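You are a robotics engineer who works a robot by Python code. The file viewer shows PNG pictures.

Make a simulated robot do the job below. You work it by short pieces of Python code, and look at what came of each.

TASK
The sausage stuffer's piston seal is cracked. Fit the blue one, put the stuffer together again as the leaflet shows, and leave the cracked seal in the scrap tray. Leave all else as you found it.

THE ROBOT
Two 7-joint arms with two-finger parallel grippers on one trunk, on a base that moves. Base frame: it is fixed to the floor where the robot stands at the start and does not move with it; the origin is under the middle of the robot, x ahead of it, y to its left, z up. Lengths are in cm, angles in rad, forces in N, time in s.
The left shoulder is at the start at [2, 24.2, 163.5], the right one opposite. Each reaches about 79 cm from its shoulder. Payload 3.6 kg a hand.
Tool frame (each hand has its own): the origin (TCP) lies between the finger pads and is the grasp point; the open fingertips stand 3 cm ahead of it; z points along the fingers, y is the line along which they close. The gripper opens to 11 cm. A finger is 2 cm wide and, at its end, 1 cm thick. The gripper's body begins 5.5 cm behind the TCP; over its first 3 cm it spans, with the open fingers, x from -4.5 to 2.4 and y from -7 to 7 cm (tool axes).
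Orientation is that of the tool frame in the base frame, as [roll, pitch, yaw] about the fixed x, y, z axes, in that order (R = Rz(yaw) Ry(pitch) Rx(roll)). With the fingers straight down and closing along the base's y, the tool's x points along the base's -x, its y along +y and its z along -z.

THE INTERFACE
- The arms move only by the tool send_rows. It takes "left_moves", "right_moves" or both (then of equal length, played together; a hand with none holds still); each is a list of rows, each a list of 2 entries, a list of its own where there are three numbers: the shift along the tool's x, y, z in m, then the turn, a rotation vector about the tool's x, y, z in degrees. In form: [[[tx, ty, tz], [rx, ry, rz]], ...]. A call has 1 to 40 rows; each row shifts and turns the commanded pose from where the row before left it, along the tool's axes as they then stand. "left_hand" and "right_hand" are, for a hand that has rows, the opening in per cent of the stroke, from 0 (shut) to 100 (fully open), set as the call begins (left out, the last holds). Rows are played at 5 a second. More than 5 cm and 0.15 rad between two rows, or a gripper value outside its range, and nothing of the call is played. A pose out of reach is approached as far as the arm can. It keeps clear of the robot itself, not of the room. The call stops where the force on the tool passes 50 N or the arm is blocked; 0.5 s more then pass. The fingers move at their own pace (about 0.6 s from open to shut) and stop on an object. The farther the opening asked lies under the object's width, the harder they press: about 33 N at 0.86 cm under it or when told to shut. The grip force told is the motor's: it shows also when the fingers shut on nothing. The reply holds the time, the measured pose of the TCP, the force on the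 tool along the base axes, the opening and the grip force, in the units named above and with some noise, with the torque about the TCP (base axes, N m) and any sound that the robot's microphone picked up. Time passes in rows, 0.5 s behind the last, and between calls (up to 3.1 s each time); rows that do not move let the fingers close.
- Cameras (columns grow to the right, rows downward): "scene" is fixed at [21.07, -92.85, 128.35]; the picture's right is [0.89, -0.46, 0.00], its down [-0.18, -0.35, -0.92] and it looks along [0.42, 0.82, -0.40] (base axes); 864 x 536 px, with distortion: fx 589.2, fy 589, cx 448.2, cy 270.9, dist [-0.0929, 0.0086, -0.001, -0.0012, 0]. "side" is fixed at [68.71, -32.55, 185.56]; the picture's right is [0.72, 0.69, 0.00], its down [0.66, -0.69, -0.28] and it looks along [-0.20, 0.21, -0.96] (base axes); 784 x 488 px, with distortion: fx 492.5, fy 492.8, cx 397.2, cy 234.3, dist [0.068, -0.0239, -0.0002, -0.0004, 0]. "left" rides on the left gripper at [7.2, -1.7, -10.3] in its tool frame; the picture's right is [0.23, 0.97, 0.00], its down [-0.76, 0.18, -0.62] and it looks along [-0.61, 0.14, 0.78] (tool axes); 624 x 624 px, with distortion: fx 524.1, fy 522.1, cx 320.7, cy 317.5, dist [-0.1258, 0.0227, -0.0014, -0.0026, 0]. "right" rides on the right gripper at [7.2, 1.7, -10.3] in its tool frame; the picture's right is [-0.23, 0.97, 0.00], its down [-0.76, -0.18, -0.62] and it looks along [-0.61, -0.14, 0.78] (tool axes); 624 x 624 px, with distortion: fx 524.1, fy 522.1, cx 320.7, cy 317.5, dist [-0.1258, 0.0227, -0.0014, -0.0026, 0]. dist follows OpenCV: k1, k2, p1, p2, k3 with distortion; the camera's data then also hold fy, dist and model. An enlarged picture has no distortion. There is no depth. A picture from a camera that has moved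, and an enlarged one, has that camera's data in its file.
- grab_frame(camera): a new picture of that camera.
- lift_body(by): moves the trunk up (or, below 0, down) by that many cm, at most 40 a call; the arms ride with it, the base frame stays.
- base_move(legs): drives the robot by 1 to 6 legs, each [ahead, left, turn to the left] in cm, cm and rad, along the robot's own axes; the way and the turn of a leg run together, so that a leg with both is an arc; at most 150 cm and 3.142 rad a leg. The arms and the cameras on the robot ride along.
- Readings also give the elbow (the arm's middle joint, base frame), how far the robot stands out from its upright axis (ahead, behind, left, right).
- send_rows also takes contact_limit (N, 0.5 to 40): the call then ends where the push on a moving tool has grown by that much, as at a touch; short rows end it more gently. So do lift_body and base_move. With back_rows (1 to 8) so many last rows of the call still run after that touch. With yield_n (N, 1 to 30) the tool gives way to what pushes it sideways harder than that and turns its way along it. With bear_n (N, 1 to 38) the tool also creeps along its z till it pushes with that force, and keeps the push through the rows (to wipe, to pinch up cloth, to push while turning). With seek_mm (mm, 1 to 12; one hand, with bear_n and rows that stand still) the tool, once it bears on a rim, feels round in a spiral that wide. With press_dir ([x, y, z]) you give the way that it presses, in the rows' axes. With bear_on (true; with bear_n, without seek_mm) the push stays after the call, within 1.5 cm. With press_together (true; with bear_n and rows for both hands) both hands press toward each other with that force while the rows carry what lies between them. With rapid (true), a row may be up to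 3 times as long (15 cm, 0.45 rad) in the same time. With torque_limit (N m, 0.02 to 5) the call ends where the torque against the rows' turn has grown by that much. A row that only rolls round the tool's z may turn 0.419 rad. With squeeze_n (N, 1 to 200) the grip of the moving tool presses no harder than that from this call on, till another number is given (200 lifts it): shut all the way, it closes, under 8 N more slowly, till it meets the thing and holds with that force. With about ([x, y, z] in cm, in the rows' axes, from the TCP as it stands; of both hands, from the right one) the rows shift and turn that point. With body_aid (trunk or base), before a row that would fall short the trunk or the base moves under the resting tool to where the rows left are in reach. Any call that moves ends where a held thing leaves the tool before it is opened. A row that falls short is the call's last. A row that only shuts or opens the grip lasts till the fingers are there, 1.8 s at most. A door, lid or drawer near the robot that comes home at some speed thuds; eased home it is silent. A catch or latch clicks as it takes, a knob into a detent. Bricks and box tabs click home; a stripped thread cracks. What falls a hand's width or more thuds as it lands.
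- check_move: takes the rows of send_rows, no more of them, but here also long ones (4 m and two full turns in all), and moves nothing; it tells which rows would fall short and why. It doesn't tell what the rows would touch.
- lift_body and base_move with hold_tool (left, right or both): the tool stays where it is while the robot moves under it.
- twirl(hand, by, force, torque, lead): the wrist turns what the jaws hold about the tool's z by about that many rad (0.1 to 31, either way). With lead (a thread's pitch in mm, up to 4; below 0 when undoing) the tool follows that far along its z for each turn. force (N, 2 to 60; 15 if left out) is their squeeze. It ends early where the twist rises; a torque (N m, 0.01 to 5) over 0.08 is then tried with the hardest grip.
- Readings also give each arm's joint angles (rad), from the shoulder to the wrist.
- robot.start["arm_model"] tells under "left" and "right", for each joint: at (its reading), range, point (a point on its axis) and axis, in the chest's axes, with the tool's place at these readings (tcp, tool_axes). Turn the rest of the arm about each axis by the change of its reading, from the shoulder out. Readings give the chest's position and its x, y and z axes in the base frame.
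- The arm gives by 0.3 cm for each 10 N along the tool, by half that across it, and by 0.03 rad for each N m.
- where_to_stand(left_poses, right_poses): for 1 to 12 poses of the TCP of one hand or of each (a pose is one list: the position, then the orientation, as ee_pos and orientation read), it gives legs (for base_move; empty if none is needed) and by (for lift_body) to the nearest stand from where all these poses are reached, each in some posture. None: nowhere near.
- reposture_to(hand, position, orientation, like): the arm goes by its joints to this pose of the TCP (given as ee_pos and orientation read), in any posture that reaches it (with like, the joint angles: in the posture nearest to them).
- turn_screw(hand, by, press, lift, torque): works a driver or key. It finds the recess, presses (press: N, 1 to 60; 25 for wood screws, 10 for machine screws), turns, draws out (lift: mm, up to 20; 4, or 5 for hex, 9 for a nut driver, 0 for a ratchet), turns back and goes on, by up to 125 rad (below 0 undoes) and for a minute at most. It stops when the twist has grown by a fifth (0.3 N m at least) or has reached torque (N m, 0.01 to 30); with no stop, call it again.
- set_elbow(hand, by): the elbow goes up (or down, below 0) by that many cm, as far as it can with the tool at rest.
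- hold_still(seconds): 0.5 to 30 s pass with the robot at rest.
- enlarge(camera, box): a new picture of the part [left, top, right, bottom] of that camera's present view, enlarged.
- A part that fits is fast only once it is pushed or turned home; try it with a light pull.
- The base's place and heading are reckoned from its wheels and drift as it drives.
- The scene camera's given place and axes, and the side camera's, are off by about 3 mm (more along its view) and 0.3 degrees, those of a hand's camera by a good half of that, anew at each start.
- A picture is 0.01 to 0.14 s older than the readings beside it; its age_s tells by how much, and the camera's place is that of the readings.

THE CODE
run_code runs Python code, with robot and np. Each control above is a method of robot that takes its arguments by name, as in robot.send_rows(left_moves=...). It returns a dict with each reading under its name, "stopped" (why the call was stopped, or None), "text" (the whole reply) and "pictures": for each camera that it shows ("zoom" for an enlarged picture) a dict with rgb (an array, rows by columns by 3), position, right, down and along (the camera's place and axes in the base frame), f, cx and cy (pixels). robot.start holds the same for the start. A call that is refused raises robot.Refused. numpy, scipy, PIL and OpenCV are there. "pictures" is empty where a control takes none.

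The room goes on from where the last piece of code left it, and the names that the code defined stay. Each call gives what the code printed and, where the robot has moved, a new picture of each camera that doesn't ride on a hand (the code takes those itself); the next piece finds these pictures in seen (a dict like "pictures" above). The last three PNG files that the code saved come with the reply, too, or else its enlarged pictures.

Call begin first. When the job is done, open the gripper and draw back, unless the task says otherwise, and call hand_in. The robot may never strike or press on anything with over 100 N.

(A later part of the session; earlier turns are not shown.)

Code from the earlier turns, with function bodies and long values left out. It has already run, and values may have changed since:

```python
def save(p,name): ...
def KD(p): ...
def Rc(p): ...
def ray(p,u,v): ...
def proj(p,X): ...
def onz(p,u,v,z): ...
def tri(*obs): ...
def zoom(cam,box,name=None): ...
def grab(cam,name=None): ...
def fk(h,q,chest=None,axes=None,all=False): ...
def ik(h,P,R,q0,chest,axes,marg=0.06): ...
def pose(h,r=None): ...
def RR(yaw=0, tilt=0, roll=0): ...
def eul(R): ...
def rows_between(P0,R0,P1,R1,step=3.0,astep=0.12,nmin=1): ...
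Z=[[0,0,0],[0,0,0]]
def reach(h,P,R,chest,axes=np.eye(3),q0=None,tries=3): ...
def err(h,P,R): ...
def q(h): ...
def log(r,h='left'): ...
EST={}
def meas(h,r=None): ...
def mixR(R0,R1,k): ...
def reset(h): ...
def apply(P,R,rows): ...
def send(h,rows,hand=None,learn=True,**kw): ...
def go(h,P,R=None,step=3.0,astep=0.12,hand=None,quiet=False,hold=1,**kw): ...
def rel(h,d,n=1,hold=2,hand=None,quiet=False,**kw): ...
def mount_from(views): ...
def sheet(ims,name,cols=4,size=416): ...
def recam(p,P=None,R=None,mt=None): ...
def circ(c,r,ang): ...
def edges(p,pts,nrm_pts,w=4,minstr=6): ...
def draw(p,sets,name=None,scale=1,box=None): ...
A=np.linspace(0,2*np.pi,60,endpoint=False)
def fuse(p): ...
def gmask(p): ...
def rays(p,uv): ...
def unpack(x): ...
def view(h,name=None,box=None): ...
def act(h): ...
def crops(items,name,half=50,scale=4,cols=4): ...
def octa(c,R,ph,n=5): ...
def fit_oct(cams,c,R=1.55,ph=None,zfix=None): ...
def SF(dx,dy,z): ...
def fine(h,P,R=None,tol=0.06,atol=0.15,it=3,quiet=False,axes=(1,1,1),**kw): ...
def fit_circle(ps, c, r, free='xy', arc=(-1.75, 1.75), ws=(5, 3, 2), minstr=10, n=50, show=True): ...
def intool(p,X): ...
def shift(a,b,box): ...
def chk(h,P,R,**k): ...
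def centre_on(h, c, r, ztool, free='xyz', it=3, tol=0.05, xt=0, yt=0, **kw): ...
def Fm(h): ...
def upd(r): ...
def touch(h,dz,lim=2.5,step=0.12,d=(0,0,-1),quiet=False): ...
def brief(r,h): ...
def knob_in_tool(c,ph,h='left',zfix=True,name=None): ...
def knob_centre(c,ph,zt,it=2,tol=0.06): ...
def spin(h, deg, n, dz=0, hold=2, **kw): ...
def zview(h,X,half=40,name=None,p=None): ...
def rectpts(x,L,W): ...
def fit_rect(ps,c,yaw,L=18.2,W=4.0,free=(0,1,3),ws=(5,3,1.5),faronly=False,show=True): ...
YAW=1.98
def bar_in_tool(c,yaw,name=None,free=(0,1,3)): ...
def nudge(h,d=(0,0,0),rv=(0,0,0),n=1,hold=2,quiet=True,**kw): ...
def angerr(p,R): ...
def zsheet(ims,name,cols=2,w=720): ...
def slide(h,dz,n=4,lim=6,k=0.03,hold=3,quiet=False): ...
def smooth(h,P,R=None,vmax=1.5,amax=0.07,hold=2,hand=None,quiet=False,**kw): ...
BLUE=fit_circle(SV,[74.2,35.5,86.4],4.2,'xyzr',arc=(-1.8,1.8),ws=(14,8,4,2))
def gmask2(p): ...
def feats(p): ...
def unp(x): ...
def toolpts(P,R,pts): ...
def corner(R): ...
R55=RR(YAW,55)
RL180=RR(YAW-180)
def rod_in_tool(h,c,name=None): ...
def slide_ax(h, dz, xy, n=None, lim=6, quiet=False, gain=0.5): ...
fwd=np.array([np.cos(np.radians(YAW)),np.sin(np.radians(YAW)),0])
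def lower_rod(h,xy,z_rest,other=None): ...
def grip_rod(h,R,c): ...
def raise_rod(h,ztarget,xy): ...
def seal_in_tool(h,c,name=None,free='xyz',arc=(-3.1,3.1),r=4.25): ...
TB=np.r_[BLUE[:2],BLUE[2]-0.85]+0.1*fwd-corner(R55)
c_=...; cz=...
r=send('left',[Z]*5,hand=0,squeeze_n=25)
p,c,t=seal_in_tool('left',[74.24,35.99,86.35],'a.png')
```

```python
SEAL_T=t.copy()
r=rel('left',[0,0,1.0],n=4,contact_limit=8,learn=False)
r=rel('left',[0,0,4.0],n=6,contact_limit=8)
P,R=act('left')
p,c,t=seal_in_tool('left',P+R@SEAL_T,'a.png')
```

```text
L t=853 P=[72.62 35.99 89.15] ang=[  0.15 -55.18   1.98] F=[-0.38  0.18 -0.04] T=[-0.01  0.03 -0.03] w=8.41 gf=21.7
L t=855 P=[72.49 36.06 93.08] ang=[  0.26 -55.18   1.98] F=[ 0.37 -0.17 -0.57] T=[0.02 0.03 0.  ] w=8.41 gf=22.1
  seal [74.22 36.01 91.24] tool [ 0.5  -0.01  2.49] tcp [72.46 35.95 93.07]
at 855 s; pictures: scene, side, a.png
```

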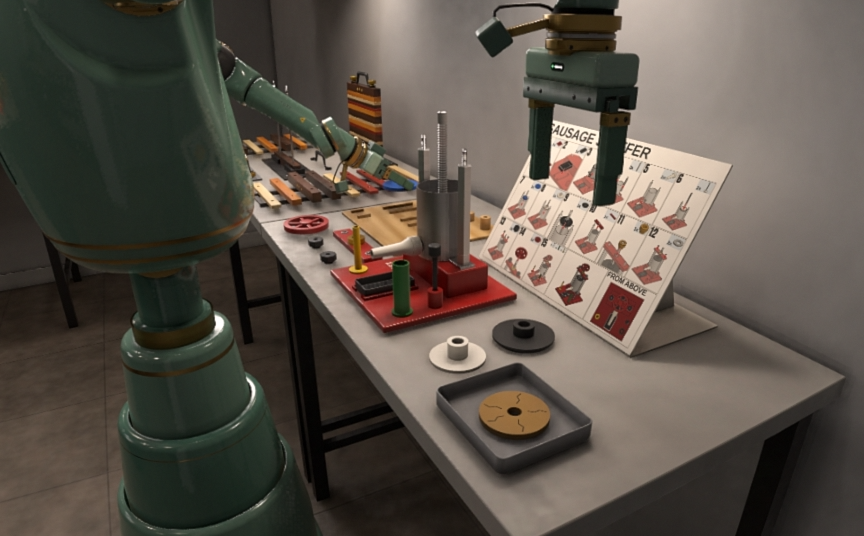

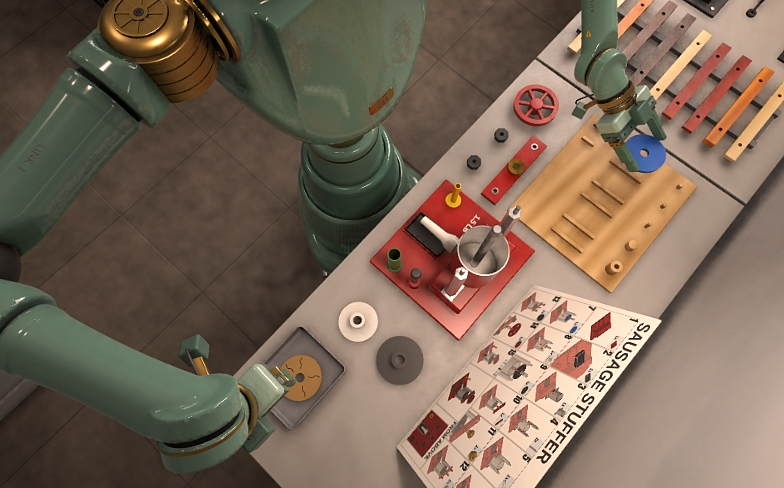

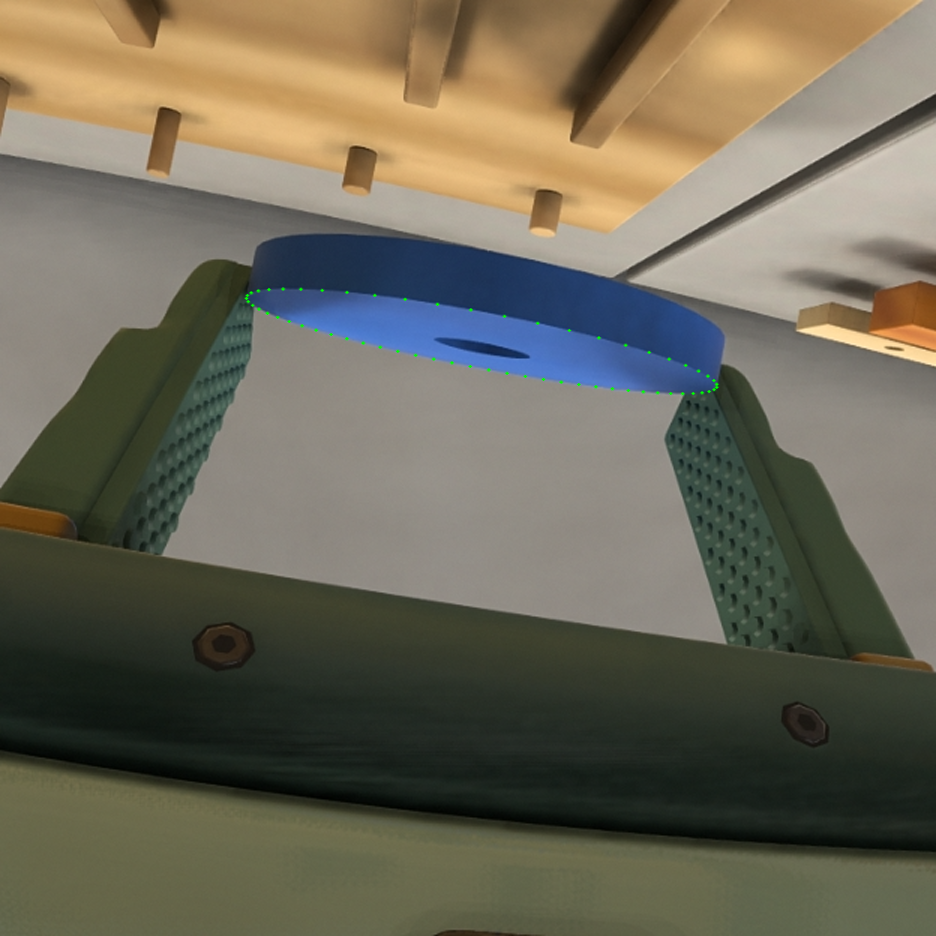

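```python
SEAL_T=(SEAL_T+t)/2
off=R55@SEAL_T; print('offset',off)
r=smooth('left',[68,33,108],R55,vmax=3)
r=smooth('left',[62.8,12,120],R55,vmax=3)
q('left')
p=view('left','a.png')
```

```text
offset [ 1.75  0.05 -1.84]
L t=858 P=[ 67.93  33.11 107.98] ang=[  0.26 -55.18   1.98] F=[-0.13  0.32 -0.6 ] T=[ 0.01 -0.01 -0.05] w=8.41 gf=21.4
L t=861 P=[ 62.79  11.92 120.01] ang=[  0.15 -55.18   1.98] F=[-0.09  0.21 -0.99] T=[ 0.02  0.   -0.02] w=8.41 gf=21.5
left [ 1.07  0.59 -1.23  2.38  1.14 -2.37  2.25] elbow [47.11, 38.93, 122.42] chest [20.64, -0.1, 135.85] ["left joints allow a turn about the tool's z of: [5.934, -1.92]"]
at 861 s; pictures: scene, side, a.png
```

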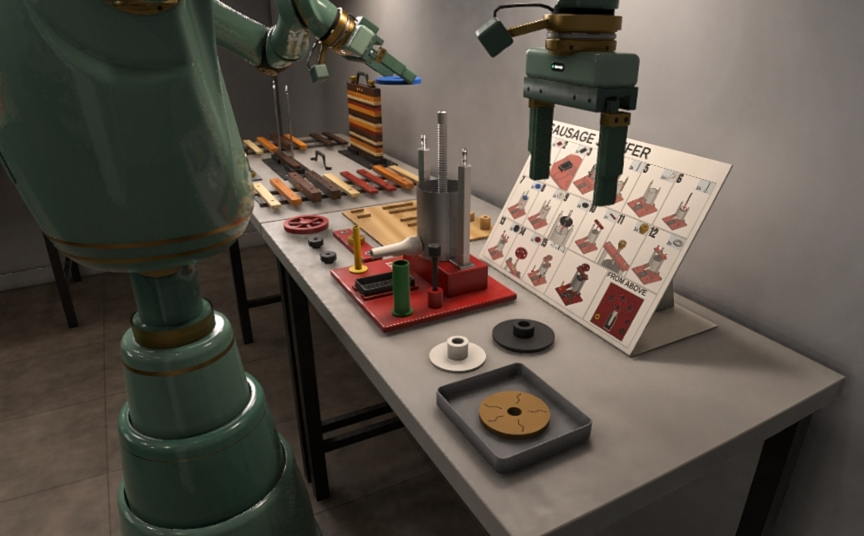

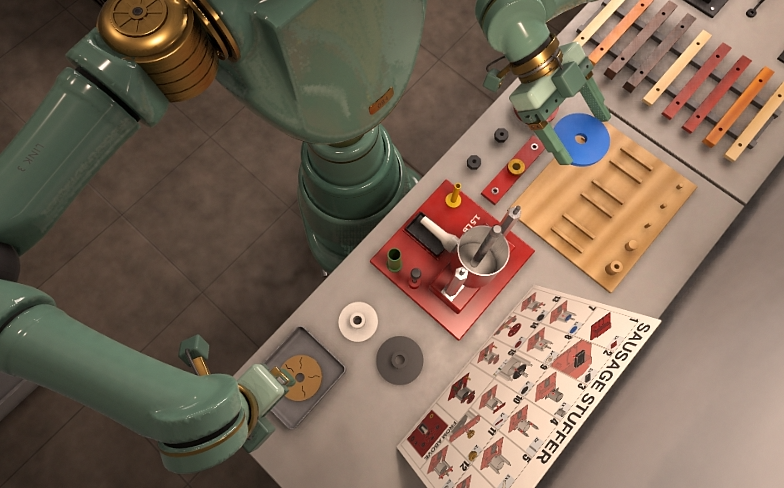

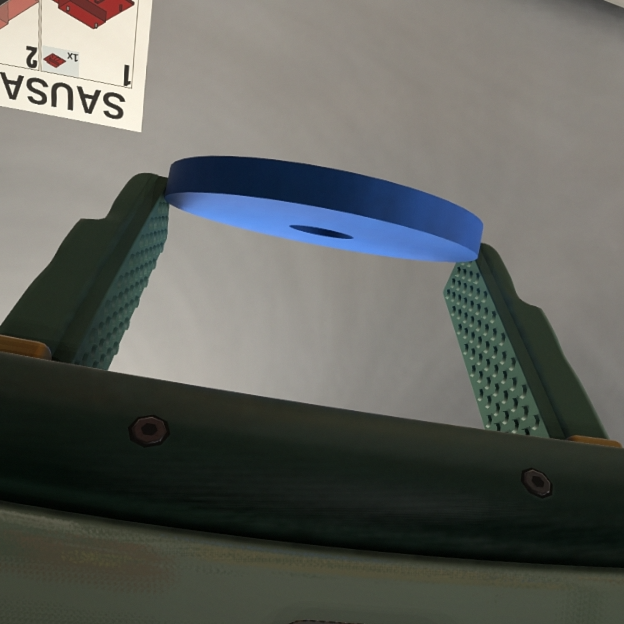

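```python
chk('left',[62.8,-6.35,120],R55)
p=zoom('side',[400,280,670,488],'a.png')
p=zoom('scene',[490,150,700,340],'b.png')
```

```text
every row is in reach
at 861 s; pictures: scene, side, a.png, b.png
```

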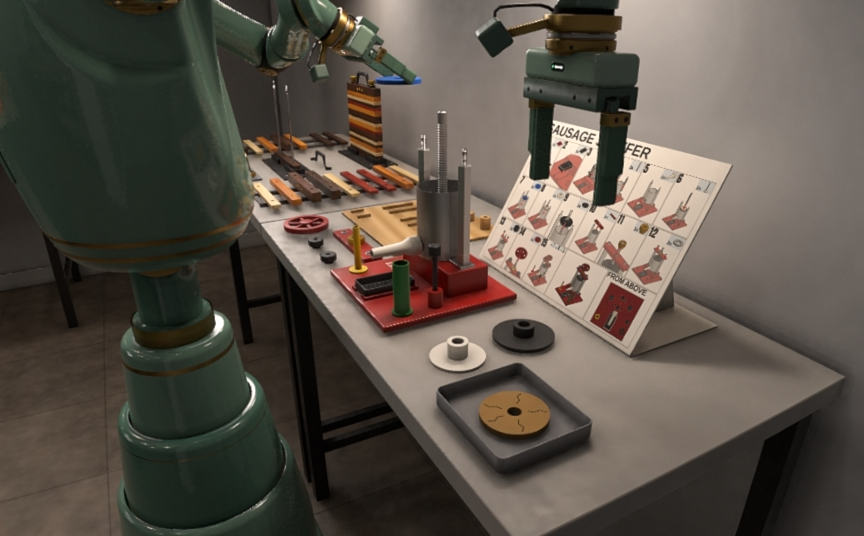

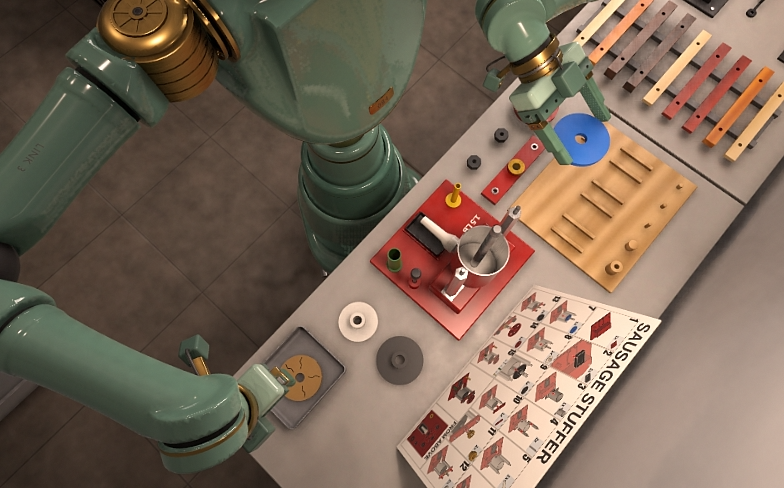

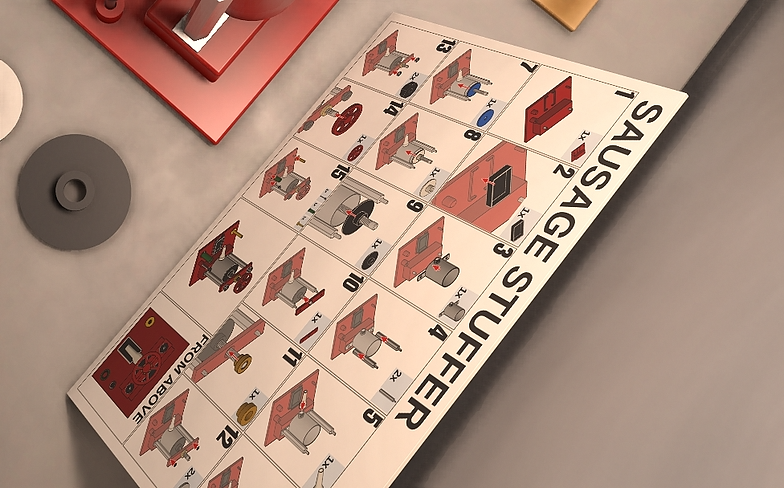

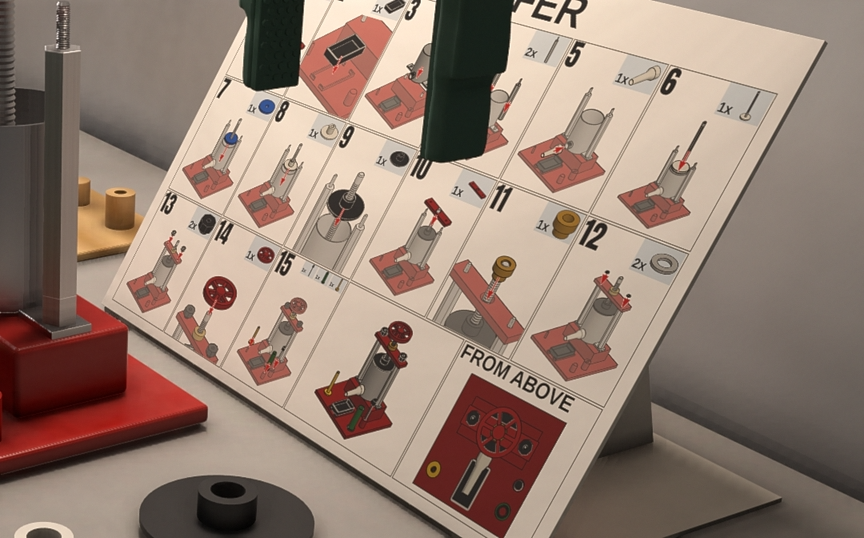

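```python
AX=np.array([64.54,-6.27])
Pt=np.r_[AX-off[:2],119.0]
r=smooth('left',[Pt[0],Pt[1],120],R55,vmax=3)
r=smooth('left',Pt,R55,vmax=1)
fine('left',Pt,R55)
q('left')
p,c,t=seal_in_tool('left',Pt+off,'a.png')
z1=zoom('scene',[385,70,505,190],'b.png')
z2=zoom('side',[455,190,545,280],'c.png')
```

```text
L t=863 P=[ 62.64  -6.38 120.14] ang=[ -0.49 -54.89   2.15] F=[ 0.18 -0.14 -0.52] T=[ 0.01 -0.01  0.01] w=8.41 gf=21.5
L t=865 P=[ 62.55  -6.42 119.15] ang=[ -0.49 -54.89   2.15] F=[-0.45 -0.38 -0.8 ] T=[-0.02 -0.03  0.01] w=8.41 gf=21.1
fine left at [ 62.78  -6.23 119.1 ] err [ 0.01 -0.09 -0.1 ] [ 0.06 -0.06  0.17] n 3
left [ 1.11 -0.01 -1.35  1.9   1.16 -2.58  2.46] elbow [50.54, 20.77, 121.41] chest [20.79, -0.1, 135.73] ["left joints allow a turn about the tool's z of: [5.76, -1.222]"]
  seal [ 64.59  -6.17 117.24] tool [0.49 0.01 2.55] tcp [ 62.78  -6.23 119.1 ]
at 867 s; pictures: scene, side, a.png, b.png, c.png
```

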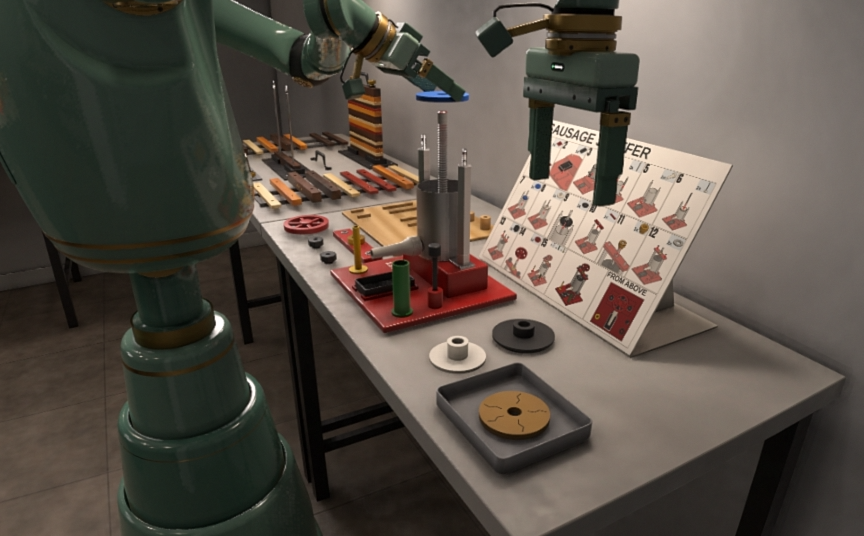

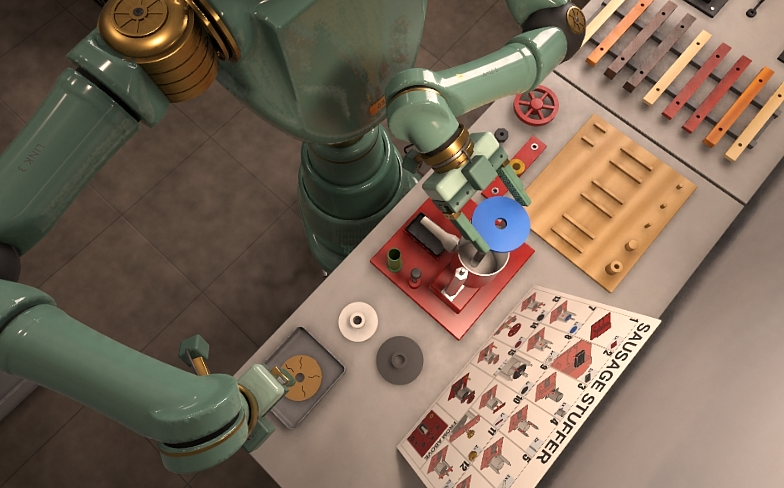

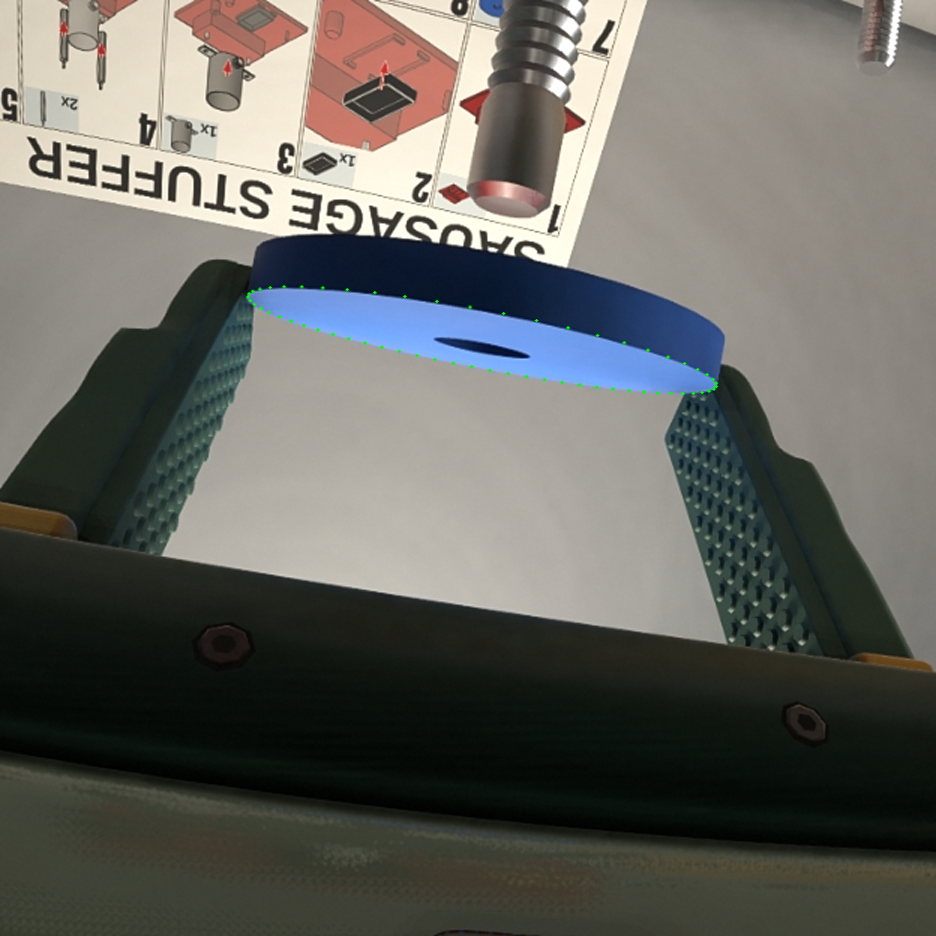

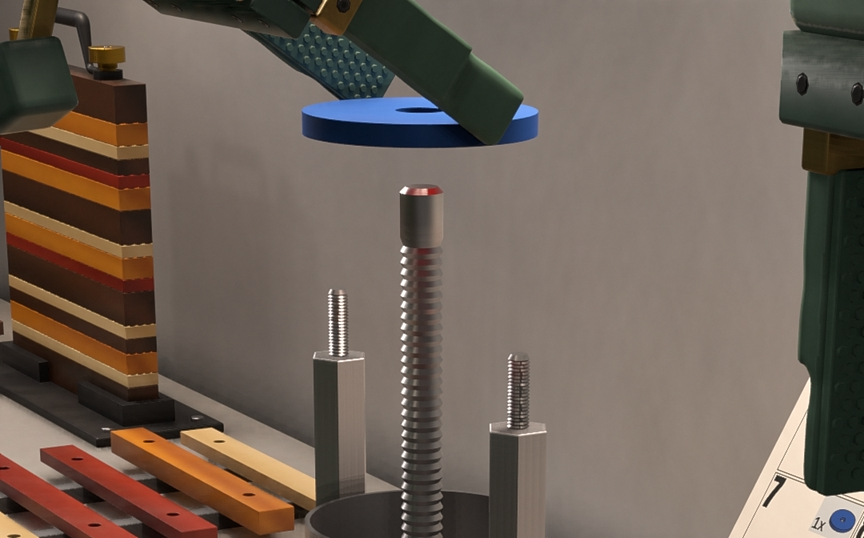

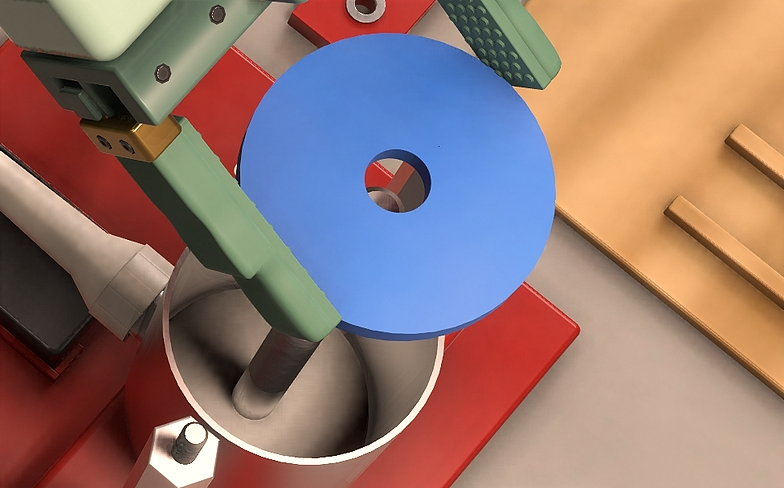

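```python
p=zview('left',[64.54,-6.27,114.6],52)
rod=np.array([64.54,-6.27,114.58])
draw(p,[circ(rod,0.6,A[::3]),circ(rod-[0,0,0.2],0.8,A[::3]),circ(rod-[0,0,2.1],0.8,A[::3])],'a.png',1.3)
print(p['est'][0], p['est'][0]+p['est'][1]@SEAL_T)
def cenfix(p,X,r):
    return [circ(X,r,A[::2])]
Pn,Rn=p['est']; sc=Pn+Rn@SEAL_T
draw(z1,[circ(sc,4.25,A),circ(sc,0.9,A[::3]),circ(rod,0.6,A[::3])],'b.png',1)
draw(z2,[circ(sc,4.25,A),circ(sc,0.9,A[::3]),circ(rod,0.6,A[::3]),circ([64.55,-6.29,102.22],4.5,A)],'c.png',1)
```

```text
[ 62.78  -6.23 119.1 ] [ 64.53  -6.19 117.26]
at 867 s; pictures: a.png, b.png, c.png
```

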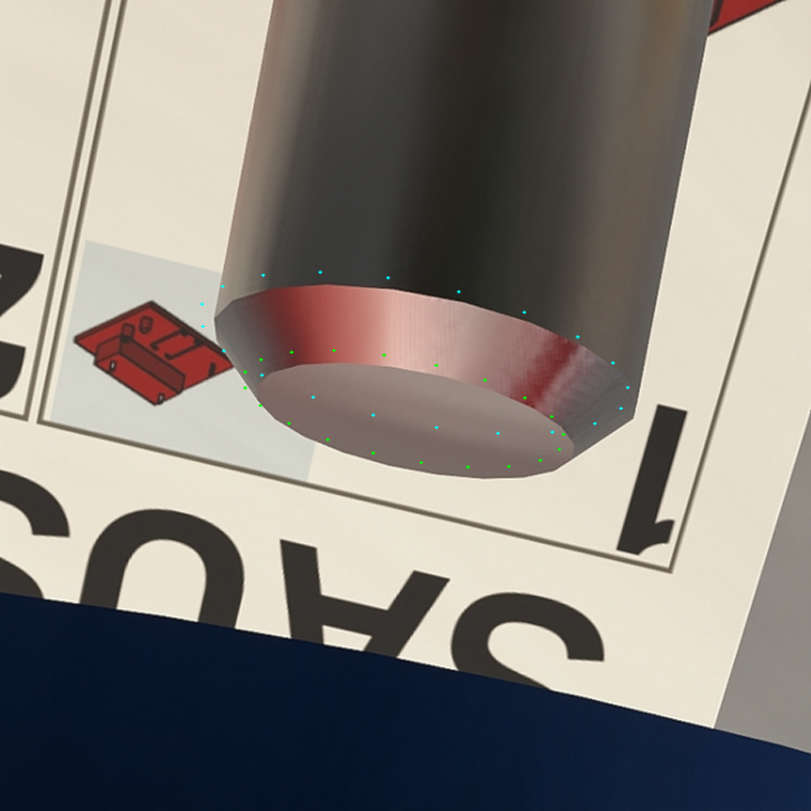

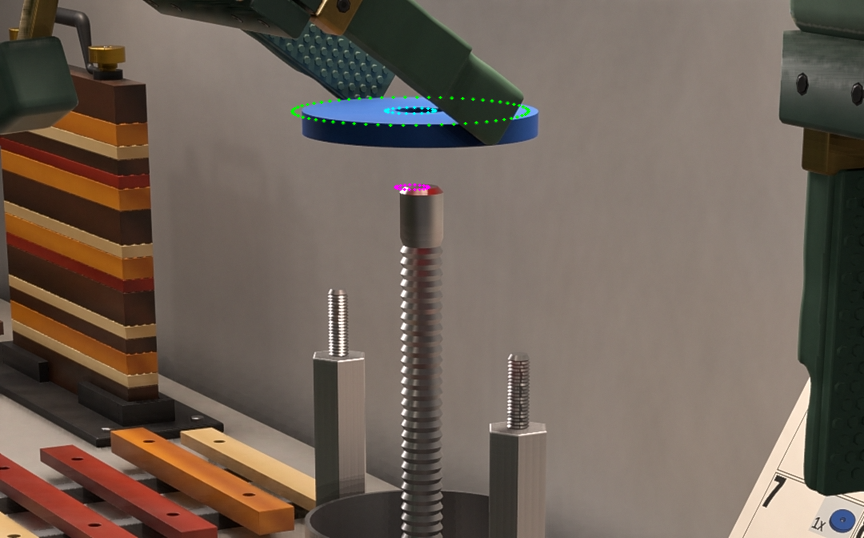

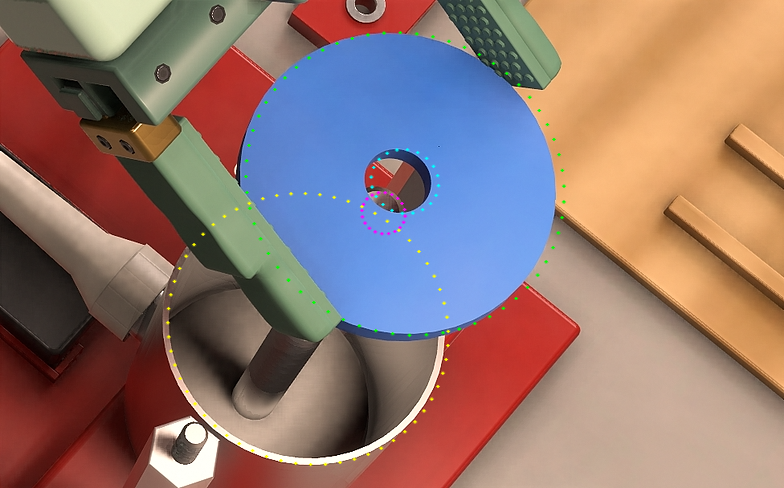

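```python
nudge('left',[0,-0.04,-1.2],n=3,quiet=False,contact_limit=3)
r=rel('left',[0,0,-1.6],n=10,hold=3,contact_limit=2.5,learn=False)
print(act('left')[0])
p=view('left','a.png')
z1=zoom('scene',[385,70,505,190],'b.png')
z2=zoom('side',[455,190,545,280],'c.png')
```

```text
L t=868 P=[ 62.76  -6.19 117.72] ang=[ -0.09 -54.95   2.04] F=[ 0.04 -0.03 -0.85] T=[-0.02  0.03 -0.01] w=8.41 gf=21.7
L t=870 P=[ 62.78  -6.36 116.22] ang=[ -0.21 -54.95   2.04] F=[-0.27  0.   -0.47] T=[-0.02  0.02 -0.02] w=8.41 gf=21.3
[ 62.77  -6.34 116.22]
at 871 s; pictures: scene, side, a.png, b.png, c.png
```

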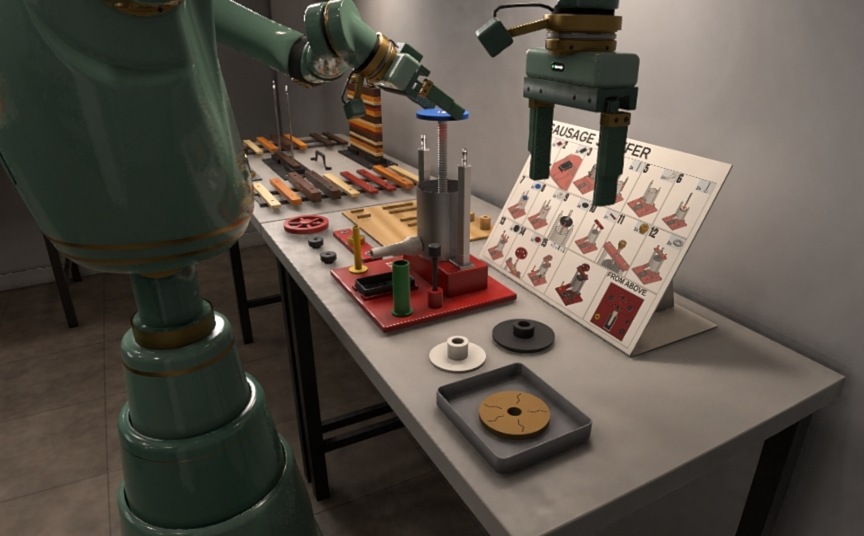

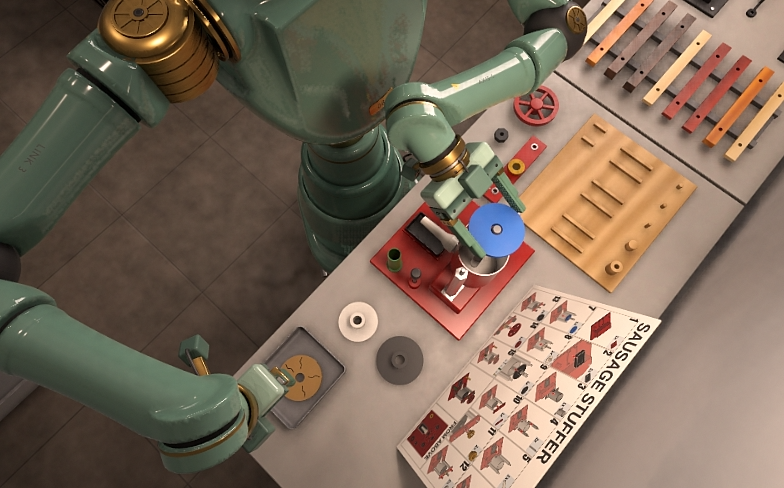

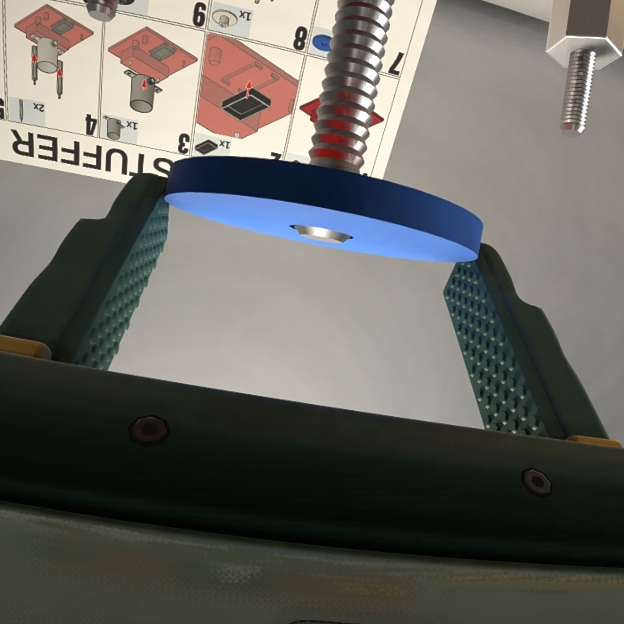

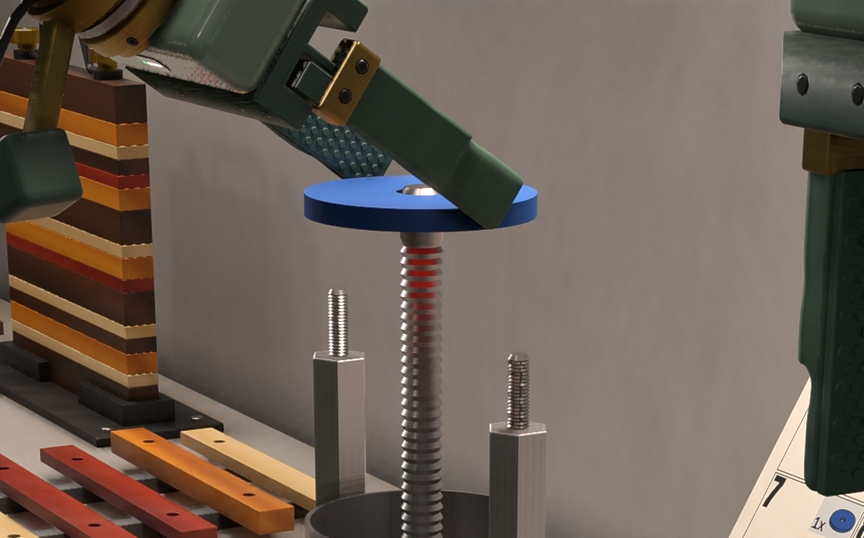

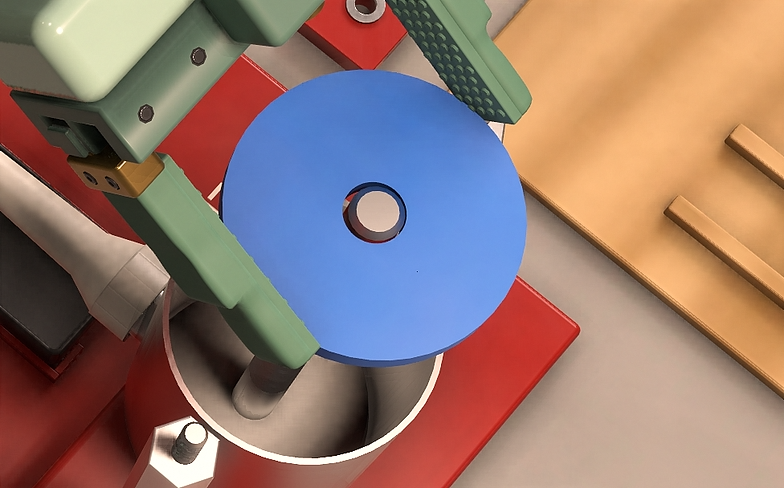

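```python
xy=np.array([62.8,-6.32])
while True:
    z=act('left')[0][2]; rem=z-105.6
    if rem<0.1: break
    r=slide_ax('left',-min(1.6,rem),xy,lim=3)
    if r['stopped']: break
P,R=act('left'); print(P, angerr(view('left'),R55))
p,c,t=seal_in_tool('left',P+R@SEAL_T,'a.png')
z1=zoom('scene',[385,105,505,215],'b.png')
z2=zoom('side',[440,205,530,295],'c.png')
```

```text
L t=872 P=[ 62.85  -6.36 114.7 ] ang=[ -0.09 -54.95   2.04] F=[ 0.31  0.39 -0.34] T=[0.02 0.03 0.  ] w=8.41 gf=21.6
L t=874 P=[ 62.72  -6.43 113.09] ang=[ -0.09 -54.95   2.04] F=[ 0.45  0.31 -0.41] T=[-0.03 -0.01  0.04] w=8.41 gf=21.7
L t=876 P=[ 62.81  -6.42 111.45] ang=[ -0.09 -54.95   2.04] F=[ 0.73  0.63 -0.28] T=[0.02 0.   0.02] w=8.41 gf=21.1
L t=878 P=[ 62.72  -6.25 109.88] ang=[ -0.21 -54.95   2.04] F=[ 0.86 -0.37 -0.3 ] T=[-0.04  0.01  0.01] w=8.41 gf=20.9
L t=880 P=[ 62.78  -6.29 108.34] ang=[ -0.21 -54.77   1.98] F=[-0.52  0.04 -0.65] T=[0.01 0.01 0.03] w=8.41 gf=21.3
L t=882 P=[ 62.66  -6.21 106.73] ang=[ -0.03 -54.95   1.98] F=[0.96 0.56 0.13] T=[ 0.03 -0.04  0.  ] w=8.41 gf=22.2
L t=884 P=[ 62.93  -6.24 105.7 ] ang=[ -0.03 -54.95   1.98] F=[ 0.09 -0.01 -0.45] T=[-0.01  0.    0.02] w=8.41 gf=21.7
[ 62.87  -6.23 105.63] [ 0.04 -0.1   0.06]
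  seal [ 64.66  -6.18 103.79] tool [ 0.48 -0.01  2.53] tcp [ 62.87  -6.23 105.63]
at 884 s; pictures: scene, side, a.png, b.png, c.png
```

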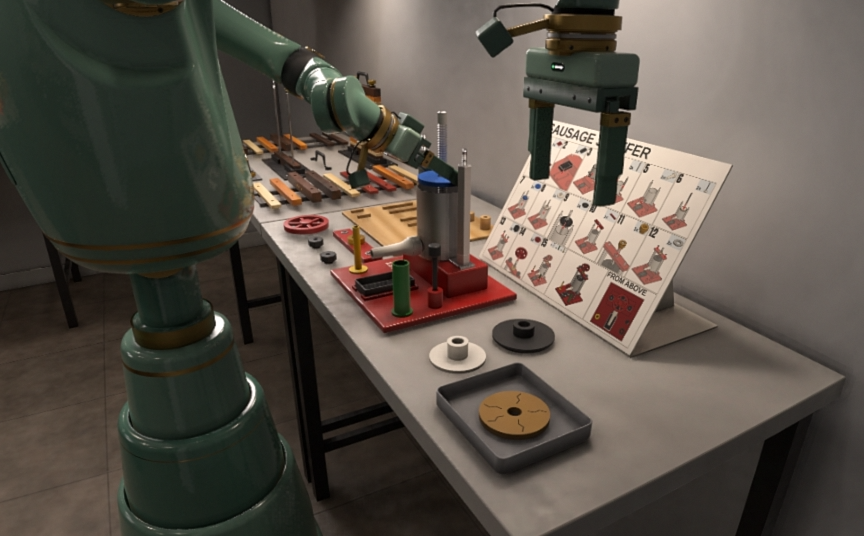

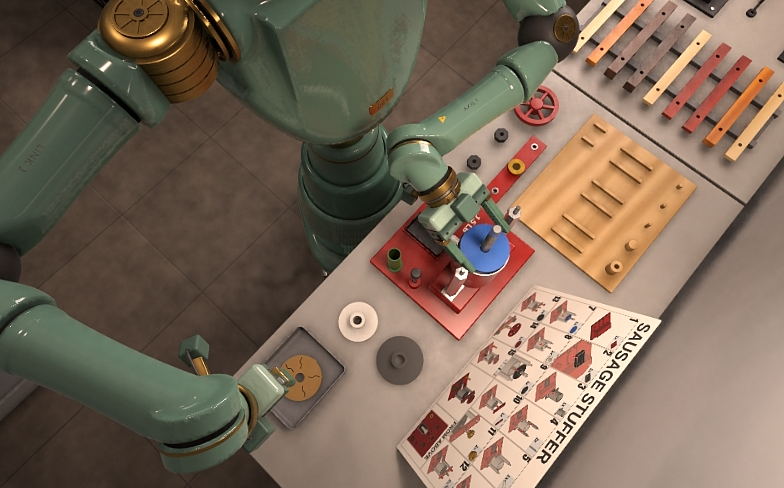

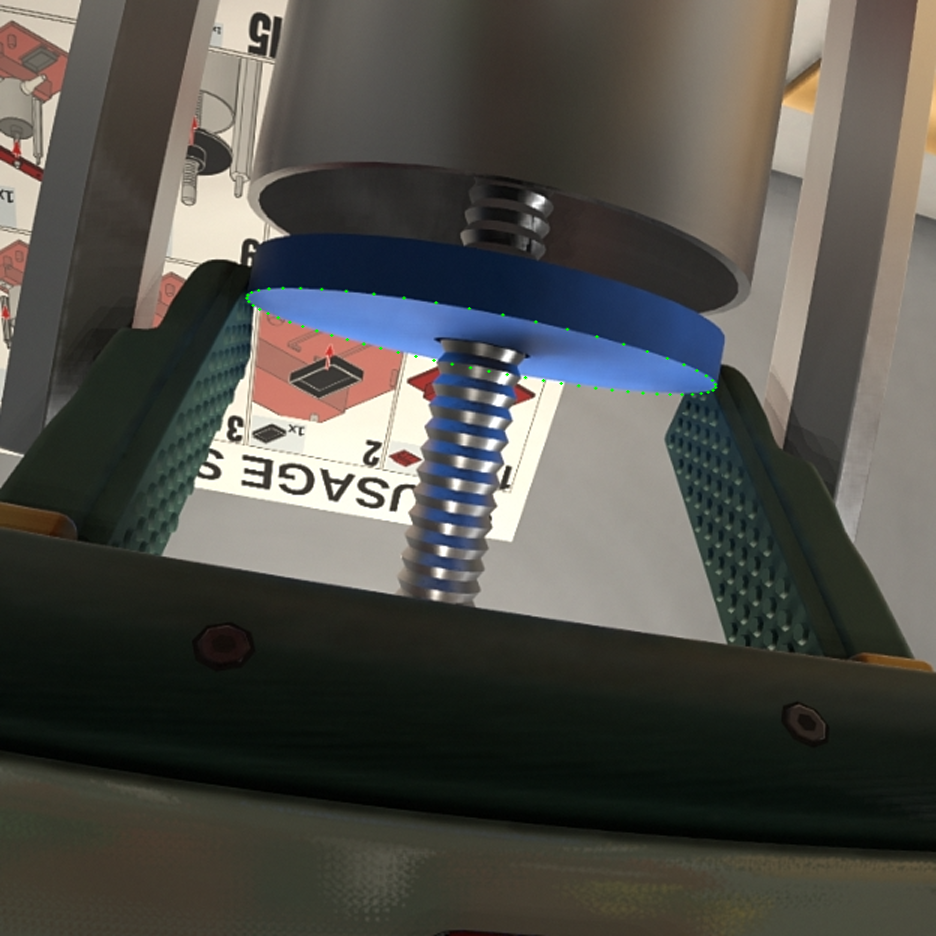

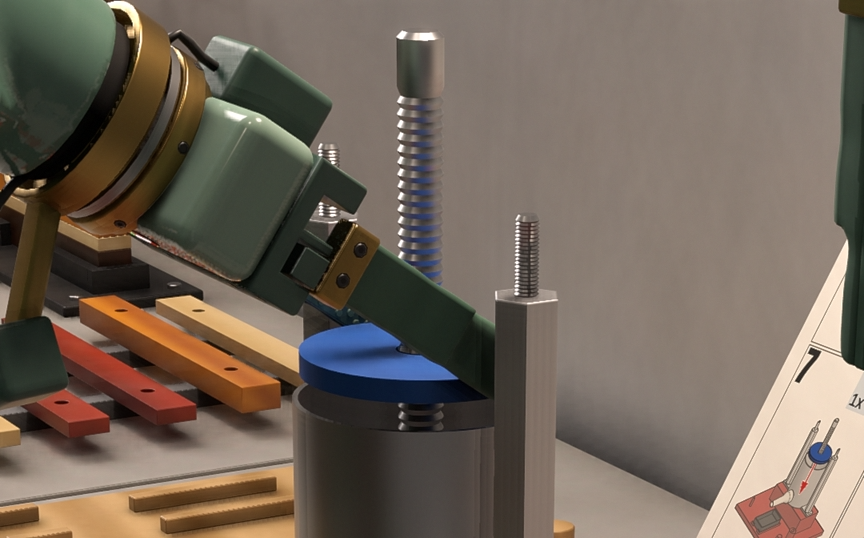

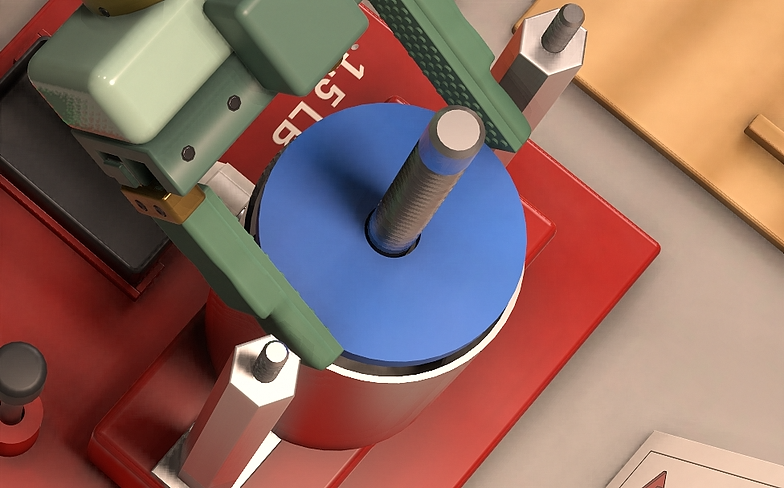

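```python
q('right'); print(EST['right']['P']); print(RL180)
RR180=RR(YAW+180)
E=EST['right']
rows=rows_between(E['P'],E['R'],np.array([60,-40,128.]),RR(60))
P1,R1=apply(E['P'],E['R'],rows)
rows2=rows_between(P1,R1,np.array([62,-32,128.]),RR180)
P2,R2=apply(P1,R1,rows2)
print(len(rows),len(rows2))
def bigrows(P0,R0,way):
    out=[]
    for P,R in way:
        out+=rows_between(P0,R0,np.array(P,float),R,6,0.3); P0,R0=np.array(P,float),R
    return out
way=[([60,-40,126],RR(60)),([62,-32,126],RR180),([64.55,-6.27,126],RR180),([64.55,-6.27,115],RR180)]
rows=bigrows(E['P'],E['R'],way); print(len(rows)); print(robot.check_move(right_moves=rows)['text'])
```

```text
right [ 1.62  1.44 -1.61  1.78  2.16 -1.87  0.93] elbow [29.55, -54.62, 135.62] chest [20.77, -0.1, 135.47] []
[ 57.88 -48.01 115.92]
[[ 1.    0.03  0.  ]
 [ 0.03 -1.    0.  ]
 [ 0.    0.   -1.  ]]
9 18
19
every row is in reach
at 884 s; pictures: scene, side
```

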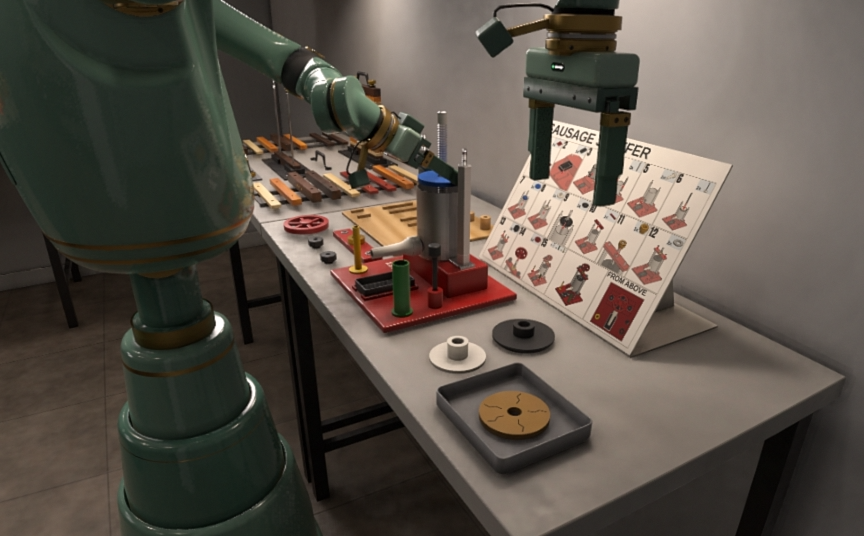

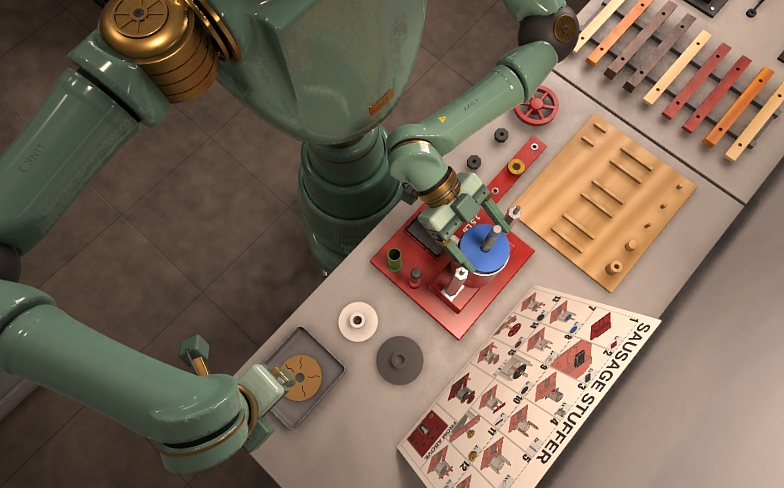

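```python
r=go('right',[60,-40,126],RR(60),hand=28); brief(r,'left')
r=go('right',[62,-32,126],RR180); brief(r,'left')
r=go('right',[64.55,-6.27,124],RR180); brief(r,'left'); q('right')
p=view('right','a.png')
```

```text
R t=886 P=[ 60.14 -40.21 126.02] ang=[-0.09 -0.17 59.85] F=[-0.2  0.   0.2] T=[ 0.04  0.   -0.03] w=3.11 gf=0.0
L t=886 P=[ 62.94  -6.19 105.68] ang=[ -0.15 -54.95   1.98] F=[-0.4  0.6 -0.9] T=[-0.03  0.02 -0.01] w=8.41 gf=21.4
R t=890 P=[ 61.96 -32.07 126.03] ang=[   0.03    0.29 -177.94] F=[-0.3 -0.4  0.7] T=[-0.02  0.02 -0.02] w=3.11 gf=0.0
L t=890 P=[ 62.94  -6.2  105.7 ] ang=[ -0.15 -54.77   2.04] F=[ 0.3 -0.3 -0.3] T=[-0.01  0.    0.01] w=8.41 gf=21.7
R t=892 P=[ 64.48  -6.31 124.21] ang=[   0.09    0.23 -178.05] F=[ 0.3 -0.2 -0.1] T=[ 0.02 -0.03 -0.01] w=3.11 gf=0.1
L t=892 P=[ 62.93  -6.25 105.7 ] ang=[ -0.15 -54.83   1.92] F=[ 0.4 -0.4  0.1] T=[0.01 0.06 0.  ] w=8.41 gf=21.5
right [ 1.62  0.34 -1.33  1.6   2.41 -2.28 -1.09] elbow [52.93, -32.14, 136.6] chest [20.98, -0.2, 135.6] ["right joints allow a turn about the tool's z of: [4.887, -2.269]"]
at 893 s; pictures: scene, side, a.png
```

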